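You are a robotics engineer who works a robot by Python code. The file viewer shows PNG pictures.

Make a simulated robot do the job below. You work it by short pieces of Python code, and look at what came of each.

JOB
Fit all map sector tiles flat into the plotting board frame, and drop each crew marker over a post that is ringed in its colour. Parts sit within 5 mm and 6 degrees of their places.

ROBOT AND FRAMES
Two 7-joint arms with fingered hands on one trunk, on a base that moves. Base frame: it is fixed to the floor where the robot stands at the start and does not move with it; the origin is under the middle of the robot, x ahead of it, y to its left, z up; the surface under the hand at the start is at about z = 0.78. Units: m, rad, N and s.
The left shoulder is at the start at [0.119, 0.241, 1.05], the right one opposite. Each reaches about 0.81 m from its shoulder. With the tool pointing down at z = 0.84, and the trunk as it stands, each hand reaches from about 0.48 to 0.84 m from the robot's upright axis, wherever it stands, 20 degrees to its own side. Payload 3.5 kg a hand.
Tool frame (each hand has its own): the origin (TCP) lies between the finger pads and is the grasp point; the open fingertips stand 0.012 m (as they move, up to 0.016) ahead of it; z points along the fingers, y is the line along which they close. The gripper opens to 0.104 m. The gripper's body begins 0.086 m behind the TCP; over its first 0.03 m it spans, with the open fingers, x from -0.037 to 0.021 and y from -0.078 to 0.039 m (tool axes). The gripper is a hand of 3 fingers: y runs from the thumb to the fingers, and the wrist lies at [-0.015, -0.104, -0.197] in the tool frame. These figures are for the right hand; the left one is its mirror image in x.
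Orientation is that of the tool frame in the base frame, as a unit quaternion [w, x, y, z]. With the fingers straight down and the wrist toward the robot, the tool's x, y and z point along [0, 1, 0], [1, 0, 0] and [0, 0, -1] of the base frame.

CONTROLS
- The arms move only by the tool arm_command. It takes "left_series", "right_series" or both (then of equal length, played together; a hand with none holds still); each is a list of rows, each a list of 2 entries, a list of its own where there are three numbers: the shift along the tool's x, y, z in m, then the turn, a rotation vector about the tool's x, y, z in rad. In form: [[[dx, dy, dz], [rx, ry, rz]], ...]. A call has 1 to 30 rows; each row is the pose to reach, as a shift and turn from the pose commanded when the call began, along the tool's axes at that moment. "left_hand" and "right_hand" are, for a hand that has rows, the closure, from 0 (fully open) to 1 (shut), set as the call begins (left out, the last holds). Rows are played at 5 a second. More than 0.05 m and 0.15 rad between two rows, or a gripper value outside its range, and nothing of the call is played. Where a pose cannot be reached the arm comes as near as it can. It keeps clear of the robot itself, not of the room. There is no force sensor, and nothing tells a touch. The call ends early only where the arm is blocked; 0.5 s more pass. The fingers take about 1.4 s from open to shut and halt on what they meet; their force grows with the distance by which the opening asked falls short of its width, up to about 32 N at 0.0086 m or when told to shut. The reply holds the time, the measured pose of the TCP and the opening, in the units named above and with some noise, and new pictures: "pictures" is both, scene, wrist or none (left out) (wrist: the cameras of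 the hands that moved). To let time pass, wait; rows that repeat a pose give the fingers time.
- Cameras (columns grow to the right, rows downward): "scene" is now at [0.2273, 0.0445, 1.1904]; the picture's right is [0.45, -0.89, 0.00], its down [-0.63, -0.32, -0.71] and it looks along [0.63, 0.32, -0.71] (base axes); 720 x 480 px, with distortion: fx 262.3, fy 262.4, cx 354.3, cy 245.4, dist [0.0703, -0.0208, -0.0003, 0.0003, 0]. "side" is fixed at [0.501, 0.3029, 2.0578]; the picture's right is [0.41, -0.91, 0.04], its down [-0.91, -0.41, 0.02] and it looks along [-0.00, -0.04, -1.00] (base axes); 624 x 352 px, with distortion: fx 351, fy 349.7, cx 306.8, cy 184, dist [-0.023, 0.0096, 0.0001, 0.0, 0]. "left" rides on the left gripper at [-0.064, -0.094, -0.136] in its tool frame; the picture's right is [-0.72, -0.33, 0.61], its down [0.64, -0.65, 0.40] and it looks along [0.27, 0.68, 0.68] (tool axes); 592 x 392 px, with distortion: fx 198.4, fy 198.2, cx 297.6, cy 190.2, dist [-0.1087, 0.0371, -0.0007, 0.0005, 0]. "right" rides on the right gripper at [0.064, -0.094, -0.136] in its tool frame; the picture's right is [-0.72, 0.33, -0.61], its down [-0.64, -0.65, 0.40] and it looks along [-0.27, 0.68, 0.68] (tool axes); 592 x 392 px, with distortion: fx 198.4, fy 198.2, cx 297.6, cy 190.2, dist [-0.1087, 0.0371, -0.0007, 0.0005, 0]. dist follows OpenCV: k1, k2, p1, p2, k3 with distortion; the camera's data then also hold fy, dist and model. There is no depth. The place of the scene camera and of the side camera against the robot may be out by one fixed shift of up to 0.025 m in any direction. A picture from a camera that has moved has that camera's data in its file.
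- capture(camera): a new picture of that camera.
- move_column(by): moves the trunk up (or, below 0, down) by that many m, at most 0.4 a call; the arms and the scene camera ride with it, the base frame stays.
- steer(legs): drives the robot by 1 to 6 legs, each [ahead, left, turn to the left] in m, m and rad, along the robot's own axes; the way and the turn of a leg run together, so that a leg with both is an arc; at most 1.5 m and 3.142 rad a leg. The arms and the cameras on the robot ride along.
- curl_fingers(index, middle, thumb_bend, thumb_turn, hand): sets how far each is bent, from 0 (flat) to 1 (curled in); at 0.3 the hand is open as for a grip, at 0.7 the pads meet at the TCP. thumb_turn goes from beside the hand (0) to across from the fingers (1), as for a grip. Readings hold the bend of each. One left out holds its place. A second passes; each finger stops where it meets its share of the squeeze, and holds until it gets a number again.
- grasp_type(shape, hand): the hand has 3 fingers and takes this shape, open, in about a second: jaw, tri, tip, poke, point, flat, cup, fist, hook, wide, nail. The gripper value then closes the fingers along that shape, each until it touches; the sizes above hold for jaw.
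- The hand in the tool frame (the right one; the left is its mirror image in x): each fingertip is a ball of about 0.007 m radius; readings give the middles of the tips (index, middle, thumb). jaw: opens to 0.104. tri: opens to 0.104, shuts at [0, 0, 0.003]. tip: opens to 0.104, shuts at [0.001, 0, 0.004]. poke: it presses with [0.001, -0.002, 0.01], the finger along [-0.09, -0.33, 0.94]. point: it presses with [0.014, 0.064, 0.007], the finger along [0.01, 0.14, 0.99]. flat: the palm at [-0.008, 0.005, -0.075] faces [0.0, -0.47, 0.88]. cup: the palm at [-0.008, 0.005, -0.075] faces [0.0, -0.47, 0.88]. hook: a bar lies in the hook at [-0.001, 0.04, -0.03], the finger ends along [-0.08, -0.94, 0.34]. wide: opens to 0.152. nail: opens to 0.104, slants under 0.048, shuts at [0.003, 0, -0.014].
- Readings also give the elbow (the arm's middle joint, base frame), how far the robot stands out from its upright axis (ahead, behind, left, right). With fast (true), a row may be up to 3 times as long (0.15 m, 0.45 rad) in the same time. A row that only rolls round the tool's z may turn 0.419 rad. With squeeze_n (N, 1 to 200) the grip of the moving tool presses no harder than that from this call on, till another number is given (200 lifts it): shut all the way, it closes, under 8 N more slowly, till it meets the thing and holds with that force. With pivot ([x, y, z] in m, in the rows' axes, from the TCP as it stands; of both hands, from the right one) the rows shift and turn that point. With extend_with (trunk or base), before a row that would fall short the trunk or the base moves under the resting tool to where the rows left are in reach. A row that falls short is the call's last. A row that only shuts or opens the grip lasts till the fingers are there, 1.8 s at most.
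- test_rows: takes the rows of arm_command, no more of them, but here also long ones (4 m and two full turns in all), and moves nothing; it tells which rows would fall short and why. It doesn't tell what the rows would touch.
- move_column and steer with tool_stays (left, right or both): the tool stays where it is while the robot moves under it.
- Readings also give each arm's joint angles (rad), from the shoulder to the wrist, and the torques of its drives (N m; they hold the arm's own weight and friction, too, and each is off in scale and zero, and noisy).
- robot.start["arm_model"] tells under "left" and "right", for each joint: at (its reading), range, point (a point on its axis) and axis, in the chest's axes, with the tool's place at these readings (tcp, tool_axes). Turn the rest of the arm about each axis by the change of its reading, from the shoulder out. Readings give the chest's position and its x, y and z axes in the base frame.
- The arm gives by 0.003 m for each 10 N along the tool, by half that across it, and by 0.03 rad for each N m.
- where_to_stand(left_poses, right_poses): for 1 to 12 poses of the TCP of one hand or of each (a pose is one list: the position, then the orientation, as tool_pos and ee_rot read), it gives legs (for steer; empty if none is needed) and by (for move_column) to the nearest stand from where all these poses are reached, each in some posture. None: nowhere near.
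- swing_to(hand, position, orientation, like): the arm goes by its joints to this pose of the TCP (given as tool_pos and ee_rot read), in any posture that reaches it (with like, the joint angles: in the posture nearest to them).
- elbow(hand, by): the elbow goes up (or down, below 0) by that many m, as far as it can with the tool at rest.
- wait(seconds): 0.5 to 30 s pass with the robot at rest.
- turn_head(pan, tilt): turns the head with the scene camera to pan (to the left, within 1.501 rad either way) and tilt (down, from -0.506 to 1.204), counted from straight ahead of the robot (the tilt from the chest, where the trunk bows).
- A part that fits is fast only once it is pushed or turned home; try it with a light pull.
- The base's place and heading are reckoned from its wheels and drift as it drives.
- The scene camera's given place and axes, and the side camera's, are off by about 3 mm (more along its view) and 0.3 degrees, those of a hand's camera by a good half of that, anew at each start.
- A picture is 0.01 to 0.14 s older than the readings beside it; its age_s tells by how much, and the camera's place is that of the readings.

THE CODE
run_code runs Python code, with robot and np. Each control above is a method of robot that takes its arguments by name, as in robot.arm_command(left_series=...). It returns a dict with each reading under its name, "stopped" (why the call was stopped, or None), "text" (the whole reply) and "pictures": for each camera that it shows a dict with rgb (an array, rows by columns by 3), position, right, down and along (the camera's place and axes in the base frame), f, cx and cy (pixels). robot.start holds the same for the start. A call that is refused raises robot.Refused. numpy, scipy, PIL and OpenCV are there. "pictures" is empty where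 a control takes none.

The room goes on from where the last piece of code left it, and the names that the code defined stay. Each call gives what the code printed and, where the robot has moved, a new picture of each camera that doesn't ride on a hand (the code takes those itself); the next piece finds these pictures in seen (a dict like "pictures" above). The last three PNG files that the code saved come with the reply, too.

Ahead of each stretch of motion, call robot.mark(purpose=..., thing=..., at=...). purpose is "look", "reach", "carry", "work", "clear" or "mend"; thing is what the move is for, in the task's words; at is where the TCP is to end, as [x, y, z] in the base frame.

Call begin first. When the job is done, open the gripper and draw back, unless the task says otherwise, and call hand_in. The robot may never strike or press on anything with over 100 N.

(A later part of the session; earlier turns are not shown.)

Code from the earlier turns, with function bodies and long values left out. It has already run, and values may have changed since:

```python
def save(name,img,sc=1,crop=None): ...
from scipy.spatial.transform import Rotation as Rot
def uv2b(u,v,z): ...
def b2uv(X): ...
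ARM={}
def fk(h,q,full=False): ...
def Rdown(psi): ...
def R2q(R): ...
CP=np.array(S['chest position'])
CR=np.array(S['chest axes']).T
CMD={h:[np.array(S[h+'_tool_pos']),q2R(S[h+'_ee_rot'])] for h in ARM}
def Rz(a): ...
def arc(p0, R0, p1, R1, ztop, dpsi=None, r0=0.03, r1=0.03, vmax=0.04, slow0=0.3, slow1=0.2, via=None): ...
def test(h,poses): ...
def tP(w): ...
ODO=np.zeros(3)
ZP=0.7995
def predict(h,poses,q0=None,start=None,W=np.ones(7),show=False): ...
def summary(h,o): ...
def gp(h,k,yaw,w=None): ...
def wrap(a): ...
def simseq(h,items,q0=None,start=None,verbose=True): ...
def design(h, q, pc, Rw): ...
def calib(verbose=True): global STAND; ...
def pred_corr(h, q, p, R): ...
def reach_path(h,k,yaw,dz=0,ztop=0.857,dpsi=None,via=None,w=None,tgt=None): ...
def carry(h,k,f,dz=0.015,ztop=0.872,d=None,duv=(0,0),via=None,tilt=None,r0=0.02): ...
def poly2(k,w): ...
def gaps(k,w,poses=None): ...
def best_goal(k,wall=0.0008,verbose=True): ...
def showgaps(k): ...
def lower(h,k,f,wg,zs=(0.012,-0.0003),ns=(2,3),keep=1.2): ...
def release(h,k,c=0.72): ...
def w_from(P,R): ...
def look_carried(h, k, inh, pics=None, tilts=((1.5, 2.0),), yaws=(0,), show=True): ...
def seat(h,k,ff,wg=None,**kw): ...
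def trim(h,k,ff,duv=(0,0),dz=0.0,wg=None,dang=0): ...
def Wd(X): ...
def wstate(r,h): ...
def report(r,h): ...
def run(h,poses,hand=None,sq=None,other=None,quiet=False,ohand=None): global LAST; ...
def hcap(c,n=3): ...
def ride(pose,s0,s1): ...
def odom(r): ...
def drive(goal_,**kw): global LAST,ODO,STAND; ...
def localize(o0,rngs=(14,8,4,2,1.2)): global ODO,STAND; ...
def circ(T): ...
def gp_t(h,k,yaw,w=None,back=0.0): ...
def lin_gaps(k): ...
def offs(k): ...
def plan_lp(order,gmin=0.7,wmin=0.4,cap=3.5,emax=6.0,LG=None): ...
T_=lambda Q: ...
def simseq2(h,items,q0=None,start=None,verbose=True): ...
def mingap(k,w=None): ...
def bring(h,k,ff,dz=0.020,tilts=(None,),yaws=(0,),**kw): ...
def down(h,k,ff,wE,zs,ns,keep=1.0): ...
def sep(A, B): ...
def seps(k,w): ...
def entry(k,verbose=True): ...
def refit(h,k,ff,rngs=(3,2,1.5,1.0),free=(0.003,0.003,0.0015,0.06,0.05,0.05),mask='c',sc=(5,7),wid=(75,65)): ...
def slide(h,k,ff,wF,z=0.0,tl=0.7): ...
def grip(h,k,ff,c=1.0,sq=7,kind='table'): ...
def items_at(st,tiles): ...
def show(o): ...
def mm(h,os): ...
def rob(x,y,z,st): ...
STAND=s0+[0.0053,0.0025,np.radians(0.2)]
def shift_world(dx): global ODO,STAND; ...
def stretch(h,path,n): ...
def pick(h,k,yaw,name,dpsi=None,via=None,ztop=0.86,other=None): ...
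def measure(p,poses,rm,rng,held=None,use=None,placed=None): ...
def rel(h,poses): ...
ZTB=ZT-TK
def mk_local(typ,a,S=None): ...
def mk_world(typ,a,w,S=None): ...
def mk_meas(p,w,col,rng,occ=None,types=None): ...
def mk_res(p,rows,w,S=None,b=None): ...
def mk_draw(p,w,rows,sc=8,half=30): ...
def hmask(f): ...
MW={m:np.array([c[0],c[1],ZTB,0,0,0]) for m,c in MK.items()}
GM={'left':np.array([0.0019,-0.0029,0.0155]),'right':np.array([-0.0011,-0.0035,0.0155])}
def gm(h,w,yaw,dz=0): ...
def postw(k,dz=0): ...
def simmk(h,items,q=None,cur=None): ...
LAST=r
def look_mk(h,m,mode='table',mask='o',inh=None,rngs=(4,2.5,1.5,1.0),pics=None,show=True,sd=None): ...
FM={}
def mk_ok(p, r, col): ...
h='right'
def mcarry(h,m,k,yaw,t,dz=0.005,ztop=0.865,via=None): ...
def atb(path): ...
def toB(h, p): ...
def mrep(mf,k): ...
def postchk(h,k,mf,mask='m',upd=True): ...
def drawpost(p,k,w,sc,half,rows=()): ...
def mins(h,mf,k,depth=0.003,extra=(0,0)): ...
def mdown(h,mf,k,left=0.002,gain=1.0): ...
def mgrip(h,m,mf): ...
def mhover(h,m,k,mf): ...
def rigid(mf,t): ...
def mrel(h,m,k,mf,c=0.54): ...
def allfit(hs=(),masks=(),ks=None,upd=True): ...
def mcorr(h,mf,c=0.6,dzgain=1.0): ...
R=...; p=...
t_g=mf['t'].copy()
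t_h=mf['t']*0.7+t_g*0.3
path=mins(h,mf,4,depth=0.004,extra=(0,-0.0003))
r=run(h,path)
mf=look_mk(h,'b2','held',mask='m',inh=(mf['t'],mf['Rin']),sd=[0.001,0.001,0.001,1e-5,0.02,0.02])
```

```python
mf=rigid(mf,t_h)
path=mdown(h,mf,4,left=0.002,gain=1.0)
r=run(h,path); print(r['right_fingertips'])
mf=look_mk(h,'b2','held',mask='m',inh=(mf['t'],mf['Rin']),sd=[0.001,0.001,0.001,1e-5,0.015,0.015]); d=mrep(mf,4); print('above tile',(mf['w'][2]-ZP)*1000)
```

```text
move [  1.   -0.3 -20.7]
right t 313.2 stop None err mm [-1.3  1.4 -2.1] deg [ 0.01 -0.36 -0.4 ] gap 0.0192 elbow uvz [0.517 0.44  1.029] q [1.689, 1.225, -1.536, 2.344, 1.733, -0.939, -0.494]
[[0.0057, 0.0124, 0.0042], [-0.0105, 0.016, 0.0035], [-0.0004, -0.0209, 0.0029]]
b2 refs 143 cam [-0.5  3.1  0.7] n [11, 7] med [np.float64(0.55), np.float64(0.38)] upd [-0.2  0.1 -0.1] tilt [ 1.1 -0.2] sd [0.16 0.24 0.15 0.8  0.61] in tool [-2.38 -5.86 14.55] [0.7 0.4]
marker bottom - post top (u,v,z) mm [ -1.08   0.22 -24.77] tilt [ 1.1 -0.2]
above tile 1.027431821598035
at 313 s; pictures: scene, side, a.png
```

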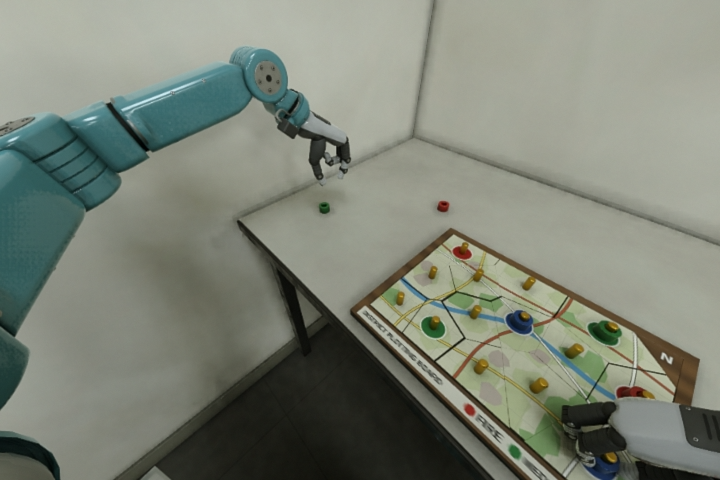

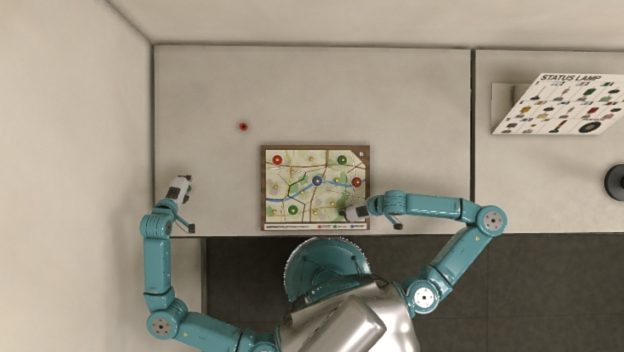

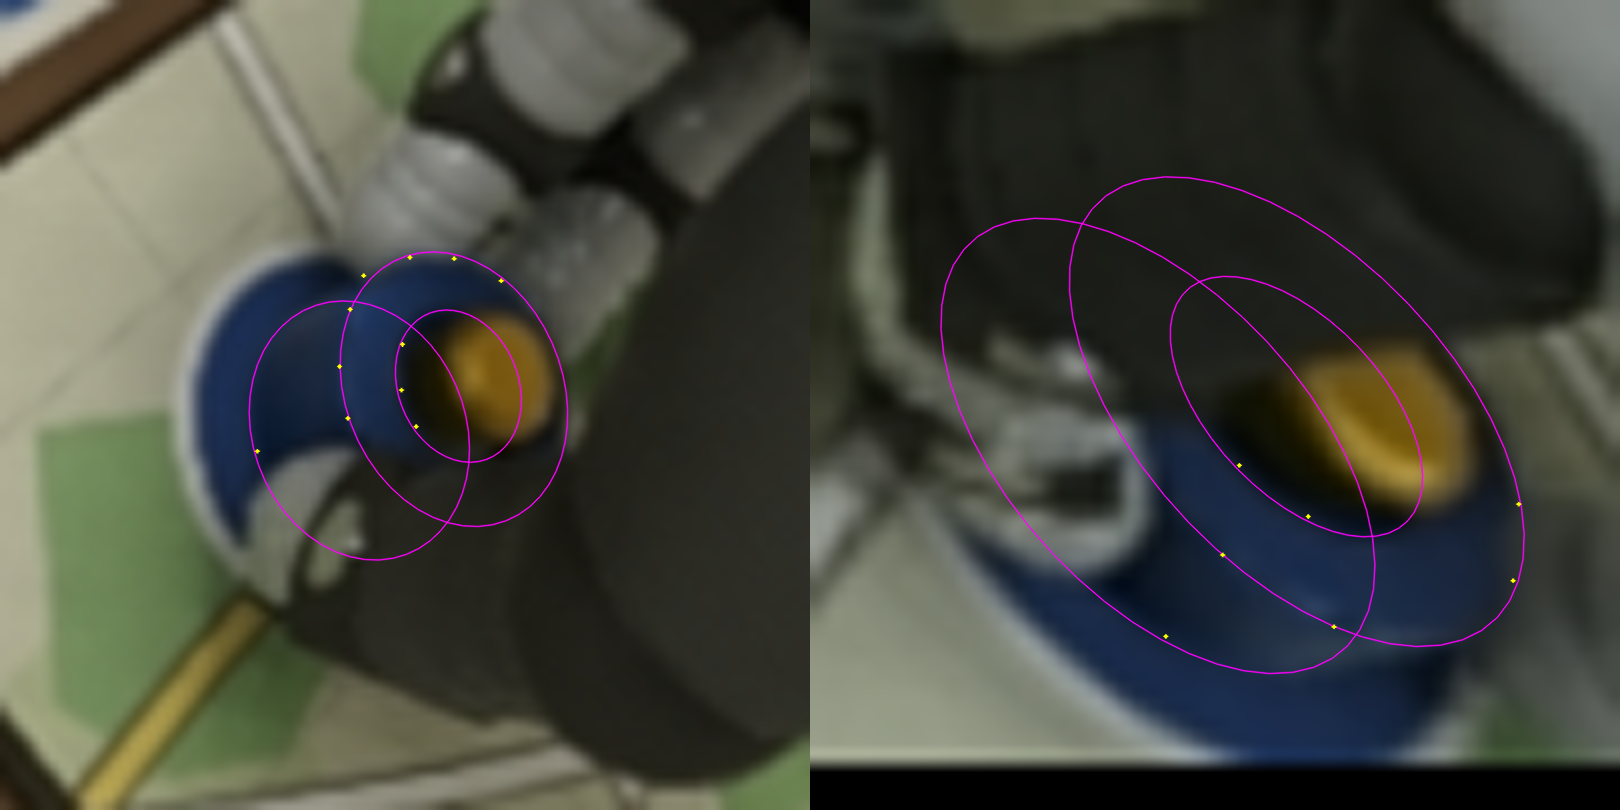

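```python
m2=mrel(h,'b2',4,mf,c=0.56)
for h_ in ARM:
    p,R=wstate(LAST,h_); print(h_,((p-CMD[h_][0])*1000).round(1),np.degrees(Rot.from_matrix(R@CMD[h_][1].T).as_rotvec()).round(2))
for it in ([('g1',12,15,-30),('r1',8,40,-25)],[('g1',12,15,-40),('r1',8,25,-10)],[('g1',12,15,-50),('r1',8,10,-10)],[('g1',12,15,-50),('r1',8,50,0)]):
    print(it); simmk('left',it)
```

```text
right t 314.7 stop None err mm [-1.3  1.2 -1.9] deg [ 0.08 -0.22 -0.4 ] gap 0.0447 elbow uvz [0.518 0.44  1.029] q [1.689, 1.225, -1.534, 2.346, 1.733, -0.939, -0.494]
b2 refs 141 cam [-0.4  3.1  0.7] n [15, 14] med [np.float64(0.77), np.float64(0.42)] upd [-1.   0.1  0.2] tilt [0.1 0.4] sd [0.16 0.16 0.11 0.45 0.49] in tool [-2.39 -5.72 15.69] [-0.1 -0.5]
marker bottom - post top (u,v,z) mm [ -1.05   0.1  -25.64] tilt [0.1 0.4]
left [-0.9 -1.5 -1.8] [-0.2   0.3   0.35]
right [-1.3  1.2 -1.9] [ 0.08 -0.22 -0.4 ]
[('g1', 12, 15, -30), ('r1', 8, 40, -25)]
 reach g1 15 margin 0.91 (j6 row 0/6) q4min 1.26 |q6|min 0.93 q2max 0.96 elbow z 1.004..1.004 u -0.43..-0.43 wrist u -0.47 qend [ 1.58  0.95 -1.31  1.26  1.58 -0.93 -0.28]
 carry 12 -30 margin 0.45 (j4 row 12/15) q4min 1.27 |q6|min 0.96 q2max 1.00 elbow z 0.996..0.996 u -0.43..-0.38 wrist u -0.47 qend [ 1.62  0.64 -1.43  2.05  1.34 -1.02  0.11]
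 reach r1 40 margin -98.67 (j4 row 13/14) q4min -0.92 |q6|min 0.76 q2max 0.63 elbow z 1.004..1.324 u -0.38..-0.03 wrist u -0.22 qend [ 13.2  -15.36 -45.72 101.19  -2.04  19.2   34.33]
 carry 8 -25 margin -112.41 (j4 row 2/13) q4min 105.90 |q6|min 3.32 q2max -9.08 elbow z 0.879..1.155 u -0.20..0.11 wrist u -0.25 qend [ 30.39 -15.55 -34.3  106.12 -43.53  18.01  55.27]
[('g1', 12, 15, -40), ('r1', 8, 25, -10)]
 reach g1 15 margin 0.91 (j6 row 0/6) q4min 1.26 |q6|min 0.93 q2max 0.96 elbow z 1.004..1.004 u -0.43..-0.43 wrist u -0.47 qend [ 1.58  0.95 -1.31  1.26  1.58 -0.93 -0.28]
 carry 12 -40 margin 0.53 (j4 row 12/15) q4min 1.27 |q6|min 0.96 q2max 1.00 elbow z 0.993..0.993 u -0.43..-0.38 wrist u -0.47 qend [ 1.61  0.62 -1.41  1.98  1.5  -1.03 -0.16]
 reach r1 25 margin -132.74 (j7 row 12/14) q4min 0.20 |q6|min 0.95 q2max 0.62 elbow z 0.997..1.162 u -0.38..0.12 wrist u -0.25 qend [ 46.23   0.4  -20.47  26.44 -57.85  26.06 135.7 ]
 carry 8 -10 margin -294.16 (j4 row 6/10) q4min -294.13 |q6|min 19.96 q2max 5.81 elbow z 0.998..1.106 u -0.44..0.14 wrist u -0.50 qend [-104.64 -145.28  -16.57 -294.06   23.87  -19.96   29.84]
[('g1', 12, 15, -50), ('r1', 8, 10, -10)]
 reach g1 15 margin 0.91 (j6 row 0/6) q4min 1.26 |q6|min 0.93 q2max 0.96 elbow z 1.004..1.004 u -0.43..-0.43 wrist u -0.47 qend [ 1.58  0.95 -1.31  1.26  1.58 -0.93 -0.28]
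 carry 12 -50 margin 0.60 (j4 row 11/15) q4min 1.27 |q6|min 0.96 q2max 0.99 elbow z 0.990..0.990 u -0.43..-0.37 wrist u -0.47 qend [ 1.6   0.59 -1.38  1.9   1.64 -1.08 -0.42]
 reach r1 10 margin -41.58 (j1 row 13/14) q4min -3.62 |q6|min 1.03 q2max 0.59 elbow z 0.959..0.959 u -0.43..0.07 wrist u -0.27 qend [-42.73 -32.59  14.77  -3.62  -0.6  -14.39  21.96]
 carry 8 -10 margin -44.13 (j1 row 0/9) q4min -13.43 |q6|min 7.28 q2max -34.42 elbow z 1.042..1.082 u -0.25..-0.03 wrist u -0.26 qend [-38.9  -40.19  20.82 -13.42   1.92  -7.41  23.81]
[('g1', 12, 15, -50), ('r1', 8, 50, 0)]
 reach g1 15 margin 0.91 (j6 row 0/6) q4min 1.26 |q6|min 0.93 q2max 0.96 elbow z 1.004..1.004 u -0.43..-0.43 wrist u -0.47 qend [ 1.58  0.95 -1.31  1.26  1.58 -0.93 -0.28]
 carry 12 -50 margin 0.60 (j4 row 11/15) q4min 1.27 |q6|min 0.96 q2max 0.99 elbow z 0.990..0.990 u -0.43..-0.37 wrist u -0.47 qend [ 1.6   0.59 -1.38  1.9   1.64 -1.08 -0.42]
 reach r1 50 margin -6.51 (j4 row 15/18) q4min -6.47 |q6|min 1.02 q2max 0.59 elbow z 0.821..1.034 u -0.37..-0.18 wrist u -0.29 qend [ 4.84 -2.91 -3.29 -6.16 -0.15  5.34  0.45]
 carry 8 0 margin -7.09 (j4 row 0/11) q4min -7.05 |q6|min 4.61 q2max -2.83 elbow z 0.878..0.878 u -0.18..-0.14 wrist u -0.21 qend [ 4.26 -2.84 -3.23 -4.95  0.18  4.66 -0.47]
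at 315 s; pictures: scene, side, a.png
```

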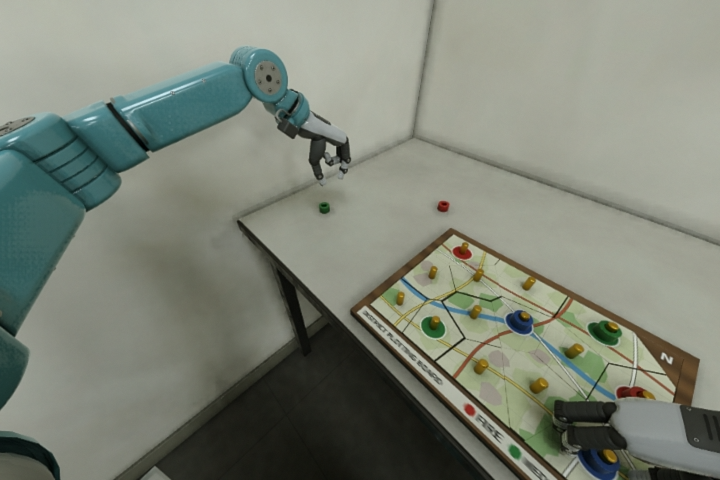

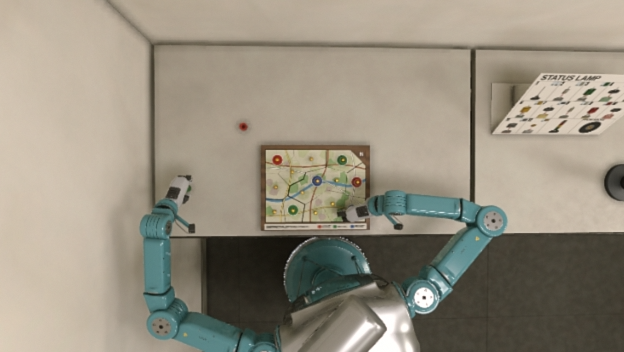

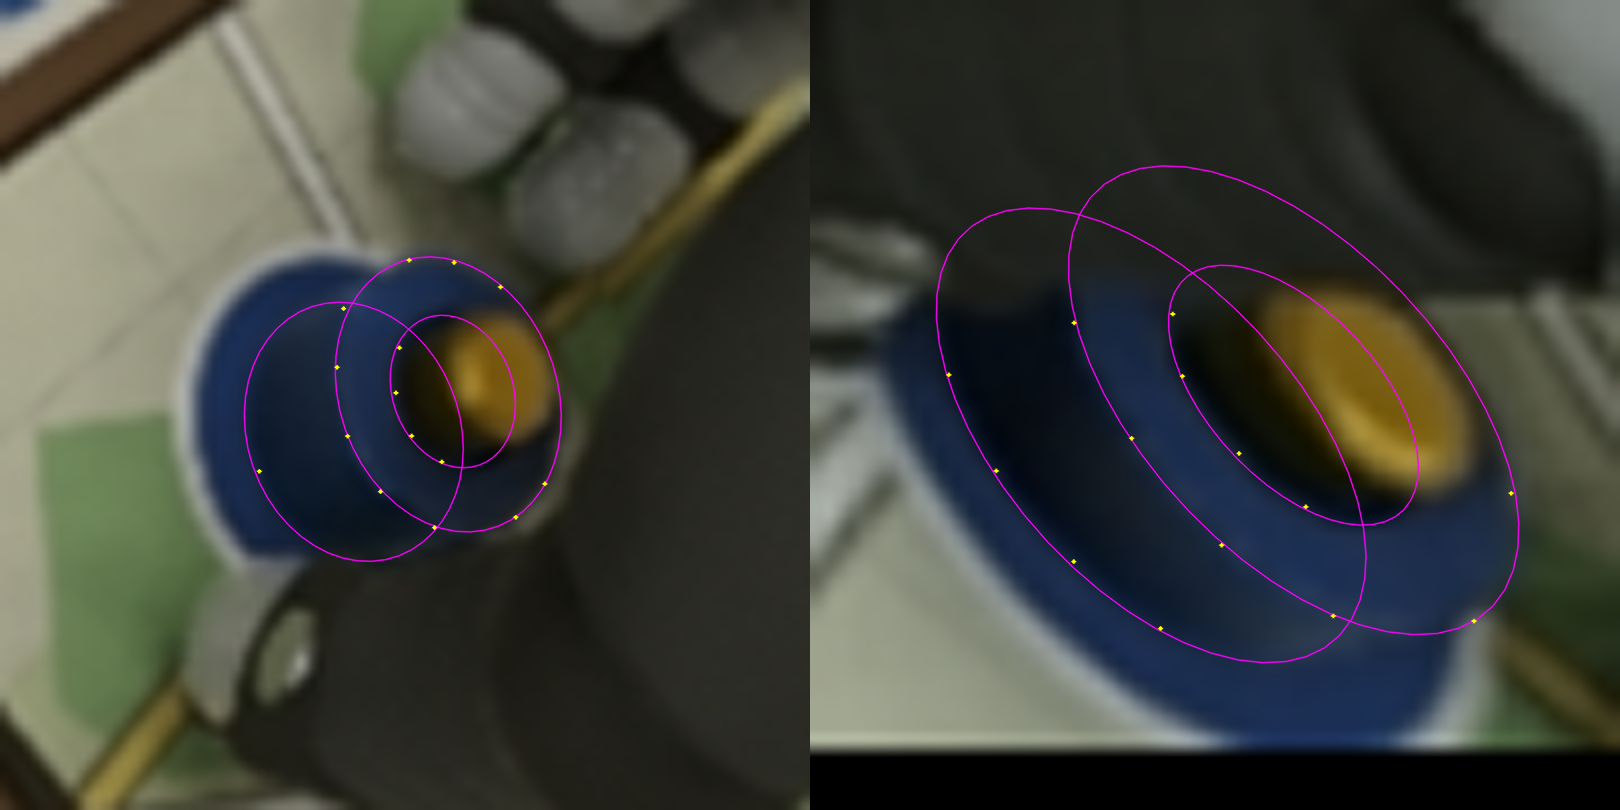

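```python
def toBase(p,R): Ri=Rz(-ODO[2]); return list(map(float,np.r_[Ri@(p-np.r_[ODO[:2],0]),R2q(Ri@R)]))
sh=Rz(STAND[2])@(CP+CR@fk('left',np.array(LAST['left_joint angles']),True)[2][1])+np.r_[STAND[:2],0]; print('shoulder',b2uv(sh),sh[2])
for yaw in (20,30,40):
    p,R=gm('left',MW['r1'],yaw); wr=p+R@[0.015,-0.104,-0.197]; print(yaw,'dist',np.linalg.norm(wr-sh))
    print(robot.test_rows(left_series=rel('left',arc(*CMD['left'],p,R,0.87)))['text'][:700])
p,R=gm('left',MW['r1'],30)
print(robot.where_to_stand(left_poses=[toBase(p,R)])['text'][:400])
```

```text
shoulder [-0.1451  0.0576] 1.0505419999999999
20 dist 0.6118647257565627
left hand would fall short: row 7, 8, 9, 10, 11 (row 7: the arm is stretched; short by 0.004 m and 0.0 rad; the last pose is in reach with the trunk moved by -0.1 m; with extend_with the robot looks for a place from which the rows are in reach)
left fingertips at the last pose, as now bent (base frame): [[0.599, 0.55, 0.79], [0.571, 0.549, 0.843], [0.558, 0.533, 0.792]]
30 dist 0.6066990311521577
left hand would fall short: row 8, 9, 10, 11 (row 8: the arm is stretched; short by 0.028 m and 0.017 rad; the last pose is in reach with the trunk moved by -0.05 m; with extend_with the robot looks for a place from which the rows are in reach)
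left fingertips at the last pose, as now bent (base frame): [[0.597, 0.554, 0.79], [0.57, 0.548, 0.843], [0.56, 0.531, 0.792]]
40 dist 0.6050554021313708
left hand would fall short: row 8, 9, 10, 11 (row 8: the arm is stretched; short by 0.024 m and 0.035 rad; the last pose is in reach with the trunk moved by -0.05 m; with extend_with the robot looks for a place from which the rows are in reach)
left fingertips at the last pose, as now bent (base frame): [[0.595, 0.557, 0.79], [0.569, 0.547, 0.843], [0.562, 0.528, 0.792]]
legs: [[0.15, 0.0, 0.0]]
by: 0.0
at 315 s; pictures: scene, side
```

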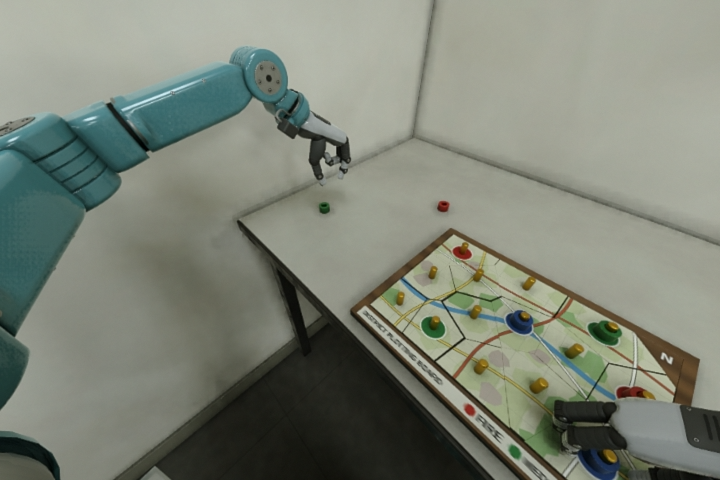

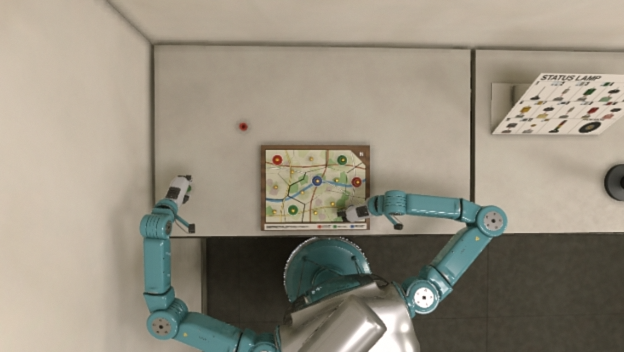

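```python
h='left'
GM['left']=np.array([0.0012,-0.0032,0.0150])
CMD[h]=[CMD[h][0]+[-0.0005,-0.0008,-0.0005],Rz(np.radians(0.2))@CMD[h][1]]
pr=arc(*CMD['right'],uv2b(0.36,0.45,0.90),Rdown(np.radians(115)),0.875,r0=0.016)
print('right',len(pr),summary('right',predict('right',pr)),test('right',pr))
path=reach_path(h,'g1',15,dz=0.003,ztop=0.86,tgt=gm(h,MW['g1'],15))
for p,R in path: print((b2uv(p)*1000).round(0),round(p[2],4),end=' | ')
print()
for p,R in pr: print((b2uv(p)*1000).round(0),round(p[2],4),end=' | ')
print(test(h,path))
```

```text
right 10 margin 0.11 (j4 row 4/10) q4min 2.29 |q6|min 0.97 q2max 2.00 elbow z 1.035..1.055 u 0.52..0.61 wrist u 0.25 qend [ 1.86  2.   -1.39  2.29  2.21 -1.32 -0.96] every row is in reach
reach g1 6 corr [-0.3 -0.3  0.3] margin 0.91 (j6 row 0/6) q4min 1.25 |q6|min 0.93 q2max 0.96 elbow z 1.005..1.005 u -0.43..-0.43 wrist u -0.47 qend [ 1.58  0.95 -1.31  1.25  1.58 -0.93 -0.29]
[-420.  538.] 0.8802 | [-435.  537.] 0.8651 | [-442.  536.] 0.8415 | [-442.  536.] 0.8216 | [-442.  536.] 0.8077 | [-442.  536.] 0.7995 | 
[151. 451.] 0.8311 | [151. 451.] 0.8544 | [172. 451.] 0.8737 | [207. 451.] 0.8813 | [243. 451.] 0.886 | [279. 451.] 0.8903 | [309. 450.] 0.8939 | [332. 450.] 0.8967 | [349. 450.] 0.8987 | [360. 450.] 0.9 | every row is in reach
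at 315 s; pictures: scene, side
```

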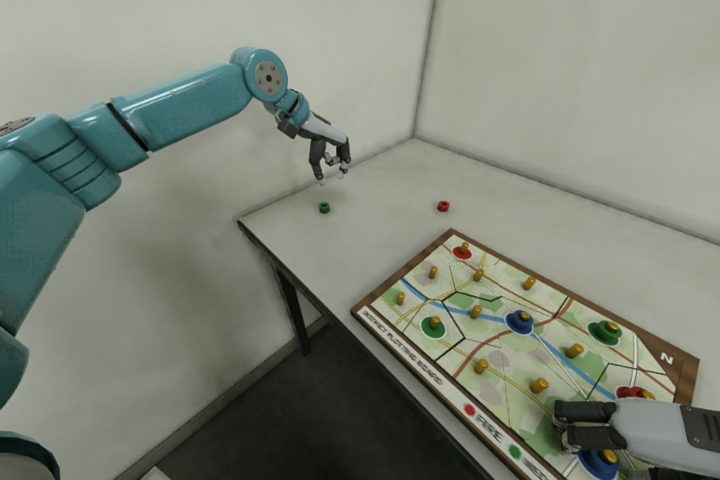

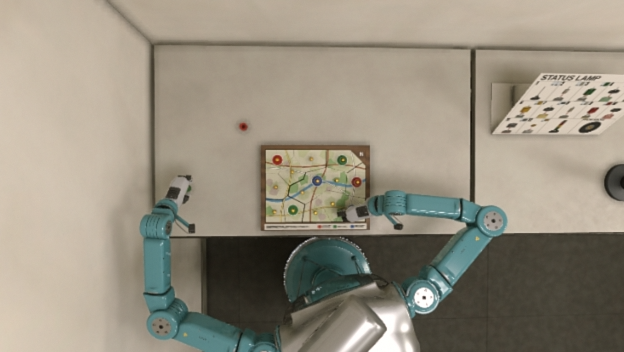

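```python
pr=arc(*CMD['right'],uv2b(0.35,0.50,0.90),Rdown(np.radians(118)),0.875,r0=0.016)
print('right',len(pr),summary('right',predict('right',pr)),test('right',pr))
robot.mark(purpose='reach',thing='green crew marker',at=toB(h,path[-1][0]))
LAST=robot.grasp_type(shape='jaw',hand='left'); print(LAST['stopped'],LAST['left_shape'],LAST['left_fingertips'])
r=run(h,stretch(h,path,len(pr)),hand=0.48,other=pr,ohand=0.0); report(r,'right'); print(r['left_fingertips'])
mf=look_mk(h,'g1','table',mask='mo',rngs=(6,4,2.5,1.5,1.0)); print('off',((mf['t']-GM[h])*1000).round(1),'z vs table',(mf['w'][2]-ZTB)*1000)
save('b.png',mf['pics'][0]['rgb'],2)
```

```text
right 9 margin 0.17 (j4 row 2/9) q4min 2.12 |q6|min 0.98 q2max 1.80 elbow z 1.036..1.056 u 0.52..0.60 wrist u 0.25 qend [ 1.84  1.8  -1.39  2.12  2.19 -1.34 -0.99] every row is in reach
None jaw [[-0.006, 0.057, 0.0031], [0.0111, 0.052, 0.0038], [0.0004, -0.0584, 0.0009]]
left t 318.2 stop None err mm [ 0.9  1.2 -3.4] deg [-0.2   0.3   0.35] gap 0.0541 elbow uvz [-0.425  0.161  1.   ] q [1.555, 0.939, -1.283, 1.243, 1.564, -0.941, -0.288]
right t 318.2 stop None err mm [-4.1  0.3 -0.7] deg [ 0.3  -0.28 -0.25] gap 0.0981 elbow uvz [0.605 0.283 1.052] q [1.864, 1.819, -1.424, 2.135, 2.183, -1.326, -0.986]
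[[-0.0055, 0.0339, 0.0044], [0.0105, 0.0344, 0.0037], [-0.0004, -0.0346, 0.0039]]
g1 refs 0 cam [-0.4 -0.2  0.3] n [29, 8] med [np.float64(0.47), np.float64(1.92)] upd [-3.2 -0.4 -0.4] tilt [0.1 0. ] sd [0.16 0.27 0.38 0.17 0.17] in tool [ 2.08 -4.37 14.73] [-0.2 -0.3]
off [ 0.9 -1.2 -0.3] z vs table -0.38694018280760467
at 318 s; pictures: scene, side, a.png, b.png
```

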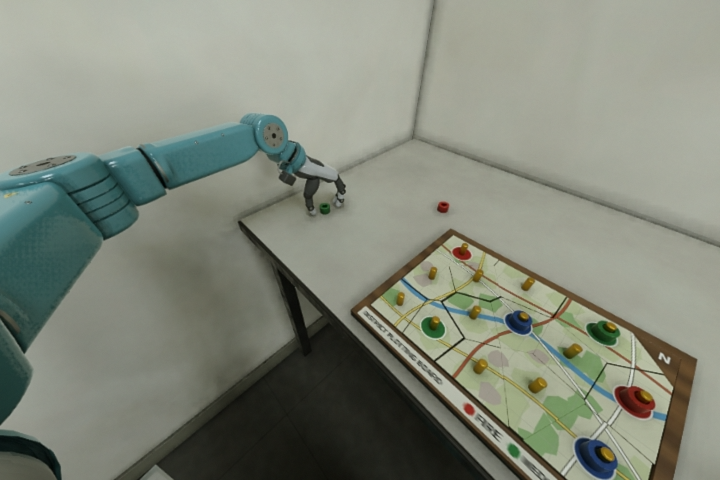

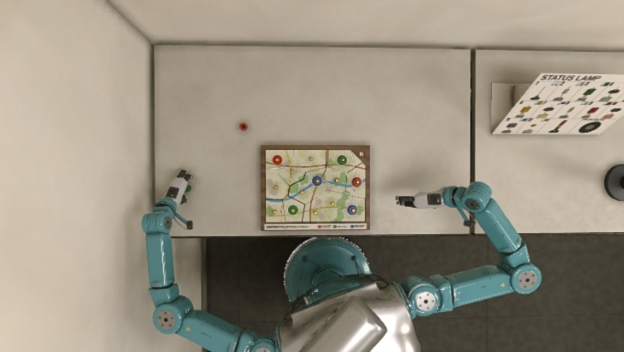

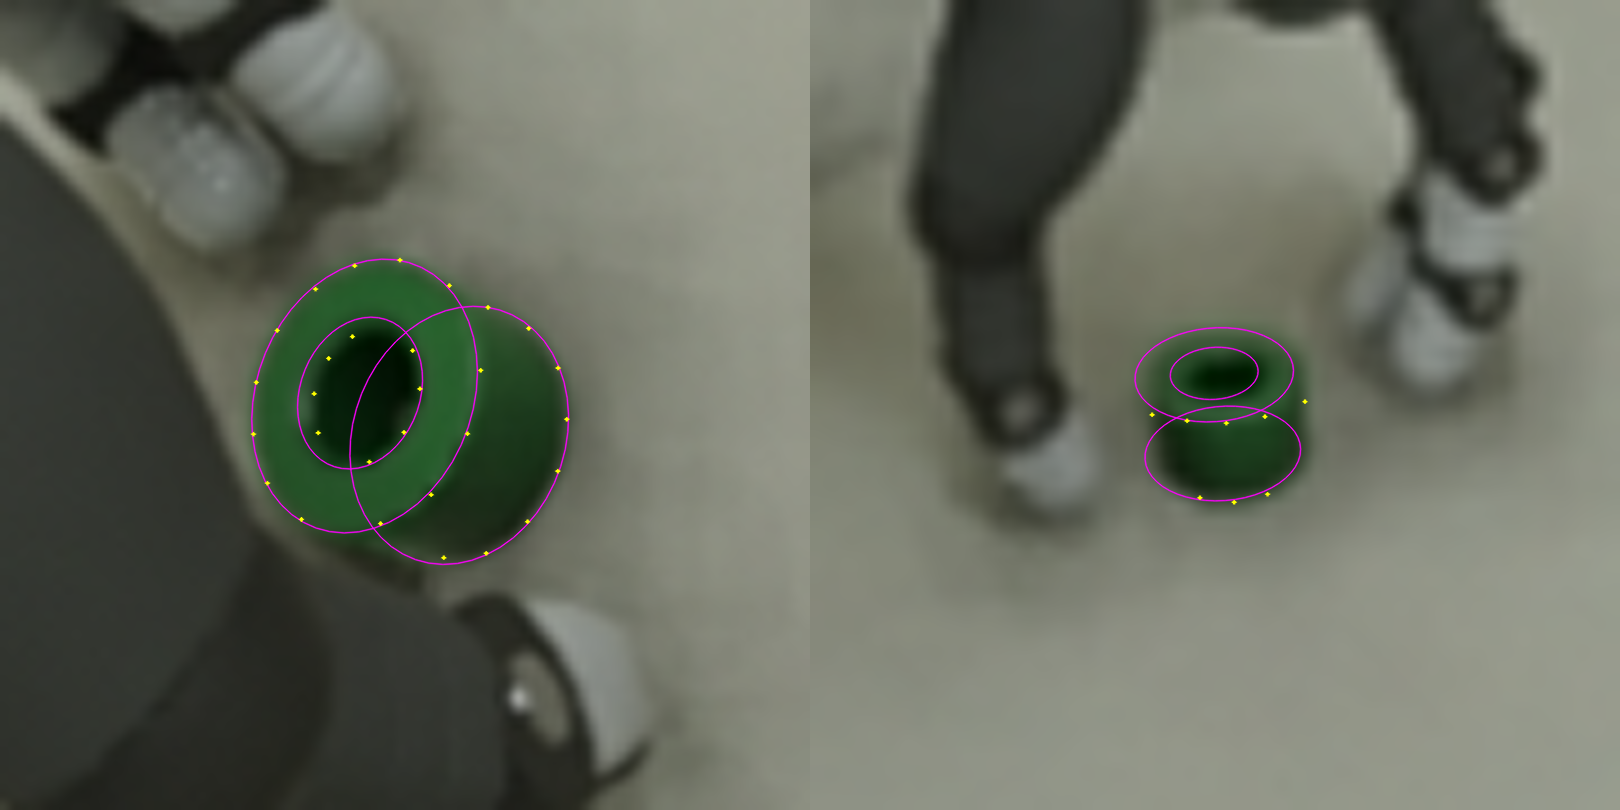

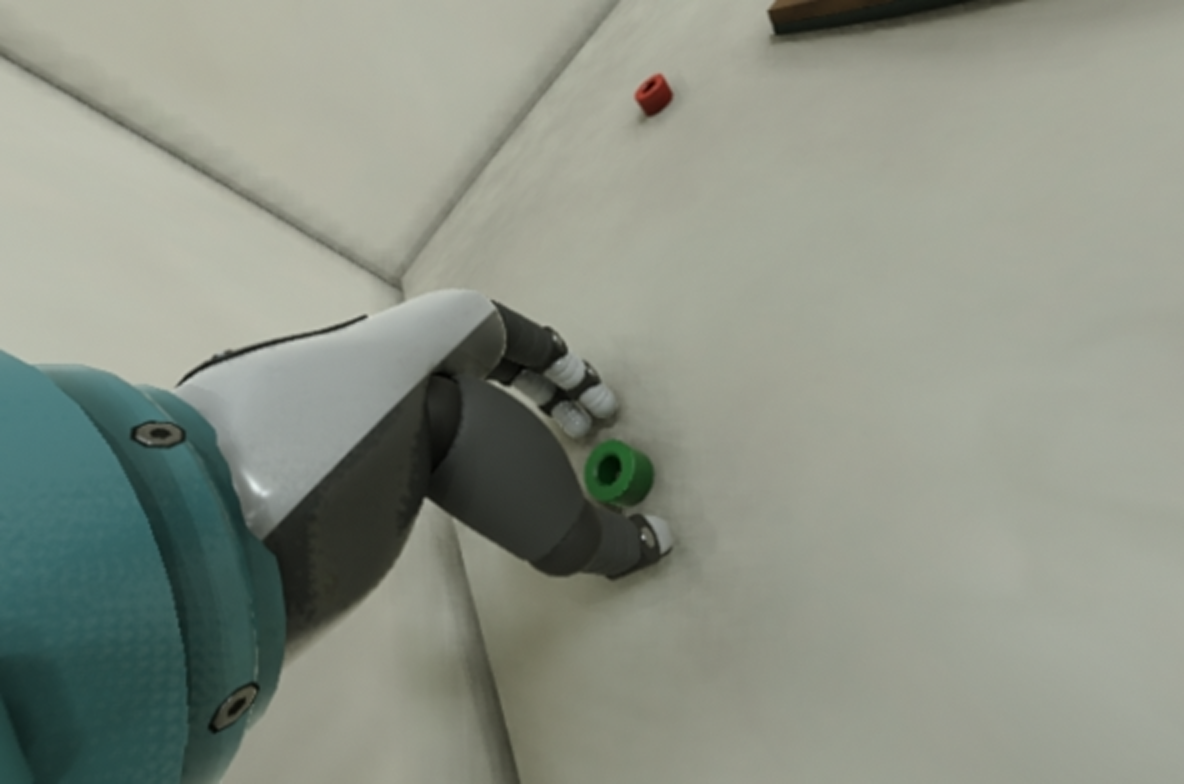

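```python
FM[('left','held')]=np.roll(FM[('right','held')][:,::-1],4,axis=1)
mf=mgrip(h,'g1',mf); t_g=mf['t'].copy()
for y in (-30,-40):
    path=mcarry(h,'g1',12,y,mf['t'],dz=0.0065)
    R=path[-1][1]; print(y,{k:(R.T@(tP(postw(k))-tP(postw(12)))*1000)[:2].round(0).tolist() for k in (14,10,7,6)})
path=mcarry(h,'g1',12,-30,mf['t'],dz=0.0065)
for p,R in path: print((b2uv(p)*1000).round(0),round(p[2],4),end=' | ')
print(test(h,path))
```

```text
left t 320.2 stop None err mm [-0.2  0.6 -1.8] deg [-0.2   0.3   0.35] gap 0.0203 elbow uvz [-0.425  0.161  1.   ] q [1.557, 0.939, -1.283, 1.244, 1.564, -0.941, -0.286]
[[-0.0063, 0.0162, 0.0042], [0.0111, 0.0164, 0.0037], [0.0003, -0.0186, 0.0032]]
g1 refs 0 cam [-0.4 -0.2  0.3] n [21, 6] med [np.float64(0.63), np.float64(2.28)] upd [ 0.6  1.3 -0.4] tilt [-1.4  0.8] sd [0.2  0.47 0.53 0.7  0.71] in tool [ 1.65 -3.8  15.15] [-0.7  1.1]
reach 12 15 corr [ 0.8 -2.8  0.3] margin 0.46 (j4 row 14/15) q4min 1.26 |q6|min 0.98 q2max 1.00 elbow z 1.005..1.005 u -0.43..-0.38 wrist u -0.47 qend [ 1.66  0.63 -1.37  2.05  1.4  -1.08  0.11]
-30 {14: [35.0, -56.0], 10: [-53.0, 60.0], 7: [34.0, 63.0], 6: [103.0, -1.0]}
reach 12 15 corr [ 0.6 -3.3  0.2] margin 0.53 (j4 row 13/15) q4min 1.26 |q6|min 0.98 q2max 0.99 elbow z 1.003..1.003 u -0.43..-0.38 wrist u -0.47 qend [ 1.64  0.62 -1.35  1.98  1.55 -1.09 -0.16]
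-40 {14: [25.0, -61.0], 10: [-42.0, 68.0], 7: [44.0, 56.0], 6: [101.0, -19.0]}
reach 12 15 corr [ 0.8 -2.8  0.3] margin 0.46 (j4 row 14/15) q4min 1.26 |q6|min 0.98 q2max 1.00 elbow z 1.005..1.005 u -0.43..-0.38 wrist u -0.47 qend [ 1.66  0.63 -1.37  2.05  1.4  -1.08  0.11]
[-442.  536.] 0.8152 | [-442.  536.] 0.8395 | [-424.  532.] 0.8607 | [-388.  524.] 0.8646 | [-351.  517.] 0.865 | [-314.  509.] 0.865 | [-278.  501.] 0.865 | [-241.  494.] 0.865 | [-204.  486.] 0.865 | [-168.  478.] 0.865 | [-132.  471.] 0.8649 | [-103.  464.] 0.8637 | [-80. 460.] 0.8606 | [-66. 456.] 0.8548 | [-63. 456.] 0.8467 | every row is in reach
at 320 s; pictures: scene, side, a.png
```

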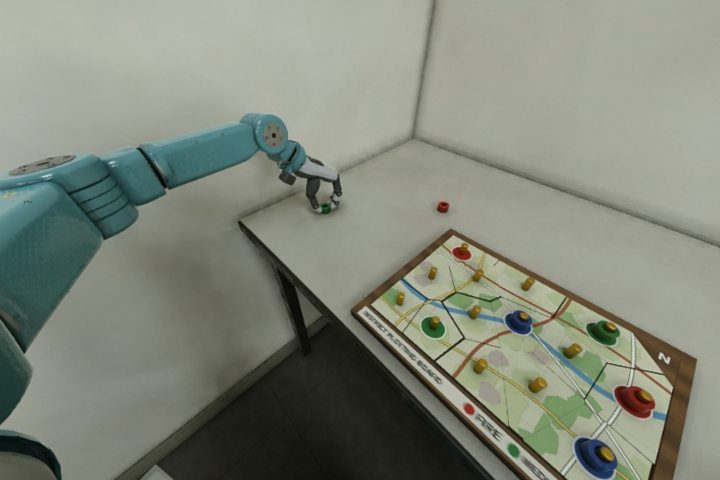

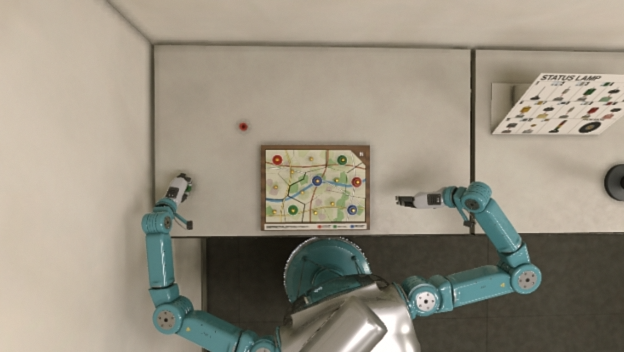

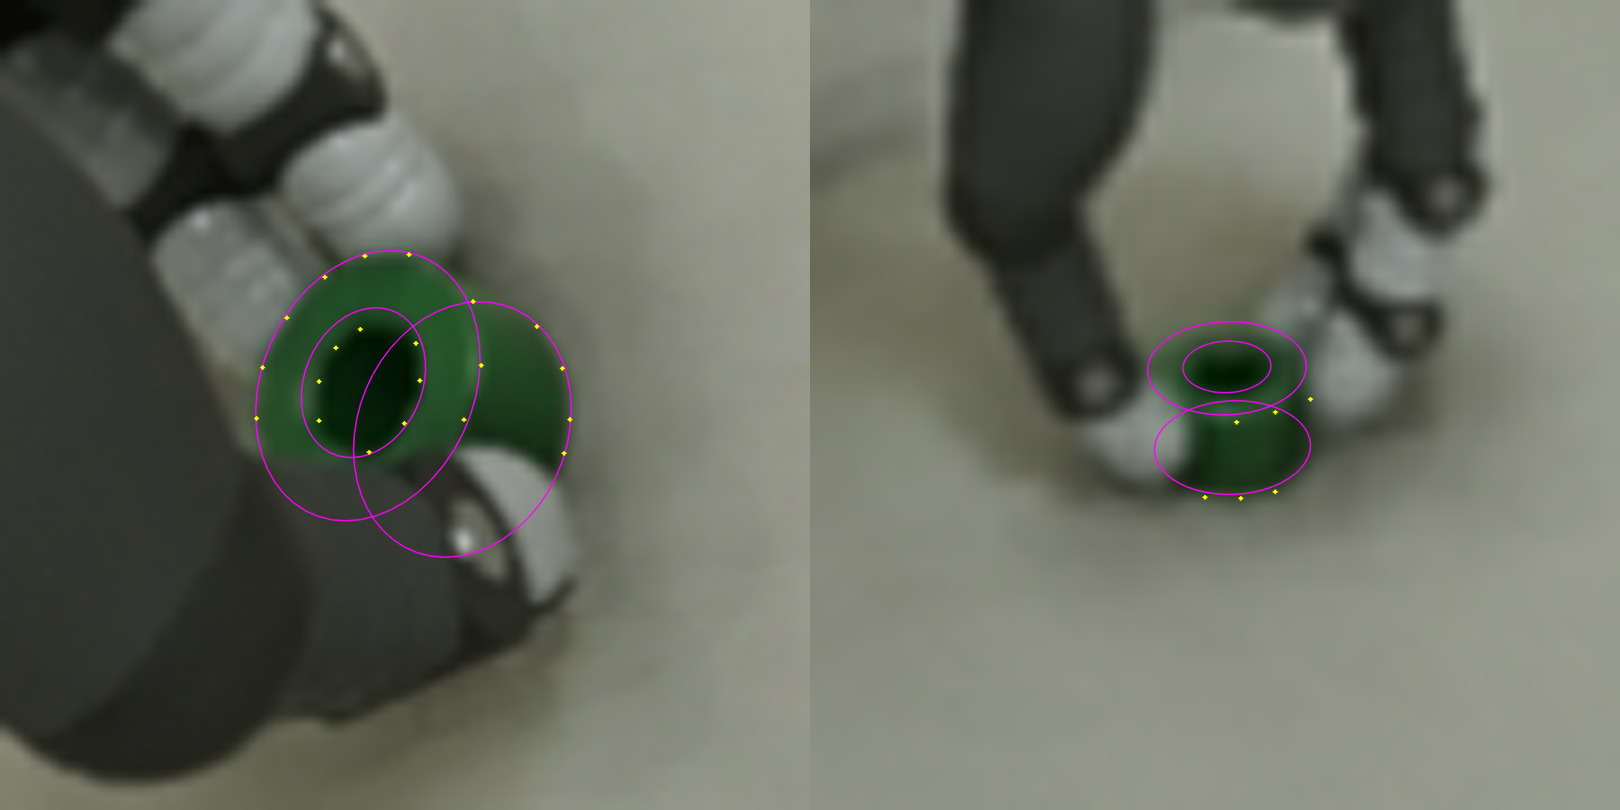

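```python
robot.mark(purpose='carry',thing='green crew marker',at=toB(h,path[-1][0]-[0,0,0.028]))
r=run(h,path); print(r['left_fingertips'])
mf=mhover(h,'g1',12,mf); mrep(rigid(mf,t_g),12)
```

```text
left t 323.7 stop None err mm [-0.8 -2.  -2. ] deg [0.1  0.06 0.12] gap 0.0187 elbow uvz [-0.378  0.244  1.002] q [1.653, 0.632, -1.372, 2.061, 1.395, -1.079, 0.12]
[[-0.005, 0.0156, 0.004], [0.0109, 0.016, 0.0047], [0.0003, -0.0186, 0.0032]]
g1 refs 193 cam [ 1.  -2.6  1.2] n [19, 20] med [np.float64(0.8), np.float64(0.77)] upd [-0.6  0.3 -0.2] tilt [-2.2  1.6] sd [0.22 0.33 0.35 0.57 0.84] in tool [ 2.22 -4.09 15.32] [0.8 2.2]
post 12 shift [ 0.25 -0.11  0.08] sd [0.08 0.07] n [21, 19]
marker bottom - post top (u,v,z) mm [0.45 1.39 3.71] tilt [-2.2  1.6]
marker bottom - post top (u,v,z) mm [1.02 1.09 3.88] tilt [0. 0.]
at 324 s; pictures: scene, side, a.png
```

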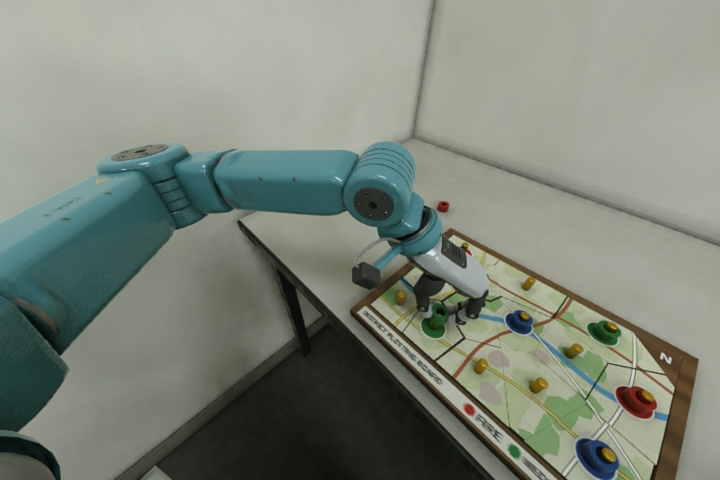

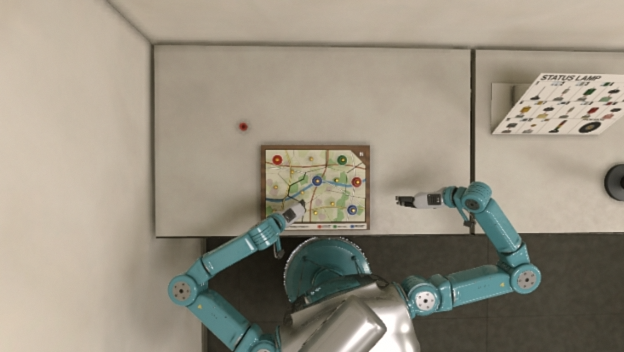

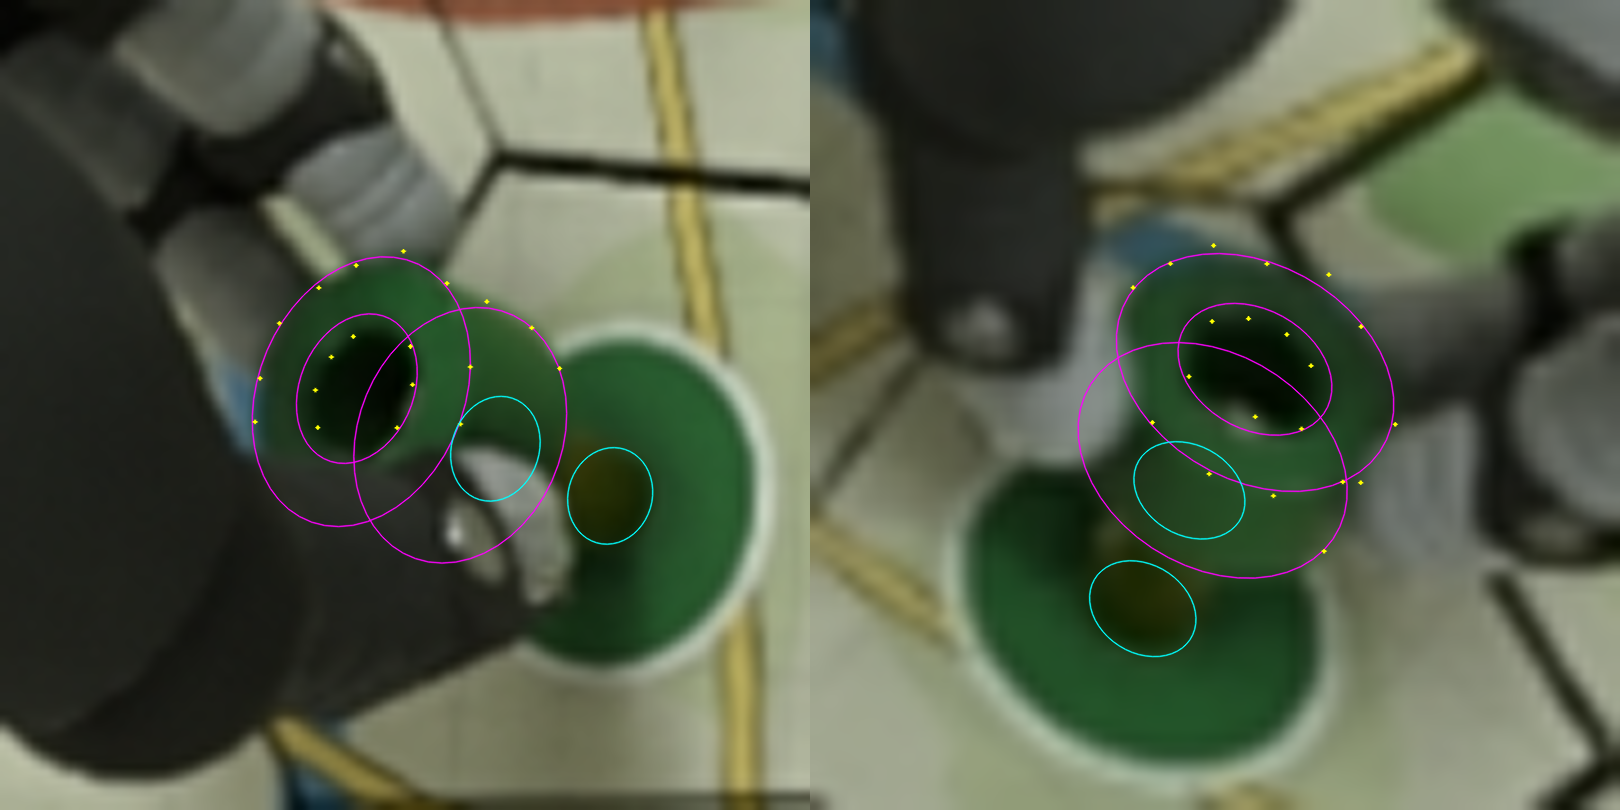

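```python
t_h=mf['t']*0.5+t_g*0.5; mf=rigid(mf,t_h); mrep(mf,12)
path=mins(h,mf,12,depth=0.004,extra=(-0.0001,-0.0001))
r=run(h,path); print(r['left_fingertips'])
mf=look_mk(h,'g1','held',mask='m',inh=(mf['t'],mf['Rin']),sd=[0.001,0.001,0.001,1e-5,0.02,0.02]); d=mrep(mf,12); mrep(rigid(mf,t_h),12)
```

```text
marker bottom - post top (u,v,z) mm [0.73 1.24 3.8 ] tilt [0. 0.]
move [-1.3  0.1 -7.8]
left t 325.0 stop None err mm [-0.3  1.4 -1.2] deg [0.04 0.16 0.18] gap 0.0187 elbow uvz [-0.381  0.243  1.002] q [1.649, 0.642, -1.395, 2.061, 1.384, -1.054, 0.115]
[[-0.005, 0.0156, 0.004], [0.0109, 0.016, 0.0047], [0.0003, -0.0186, 0.0032]]
g1 refs 192 cam [ 1.7 -4.6 -0.7] n [18, 18] med [np.float64(0.55), np.float64(0.32)] upd [-0.1  0.5 -0.6] tilt [-1.8  0.7] sd [0.19 0.31 0.34 0.51 0.75] in tool [ 2.44 -3.76 15.82] [1.  1.3]
marker bottom - post top (u,v,z) mm [-1.23  0.75 -3.42] tilt [-1.8  0.7]
marker bottom - post top (u,v,z) mm [-1.08  0.24 -2.84] tilt [0. 0.]
at 325 s; pictures: scene, side, a.png
```

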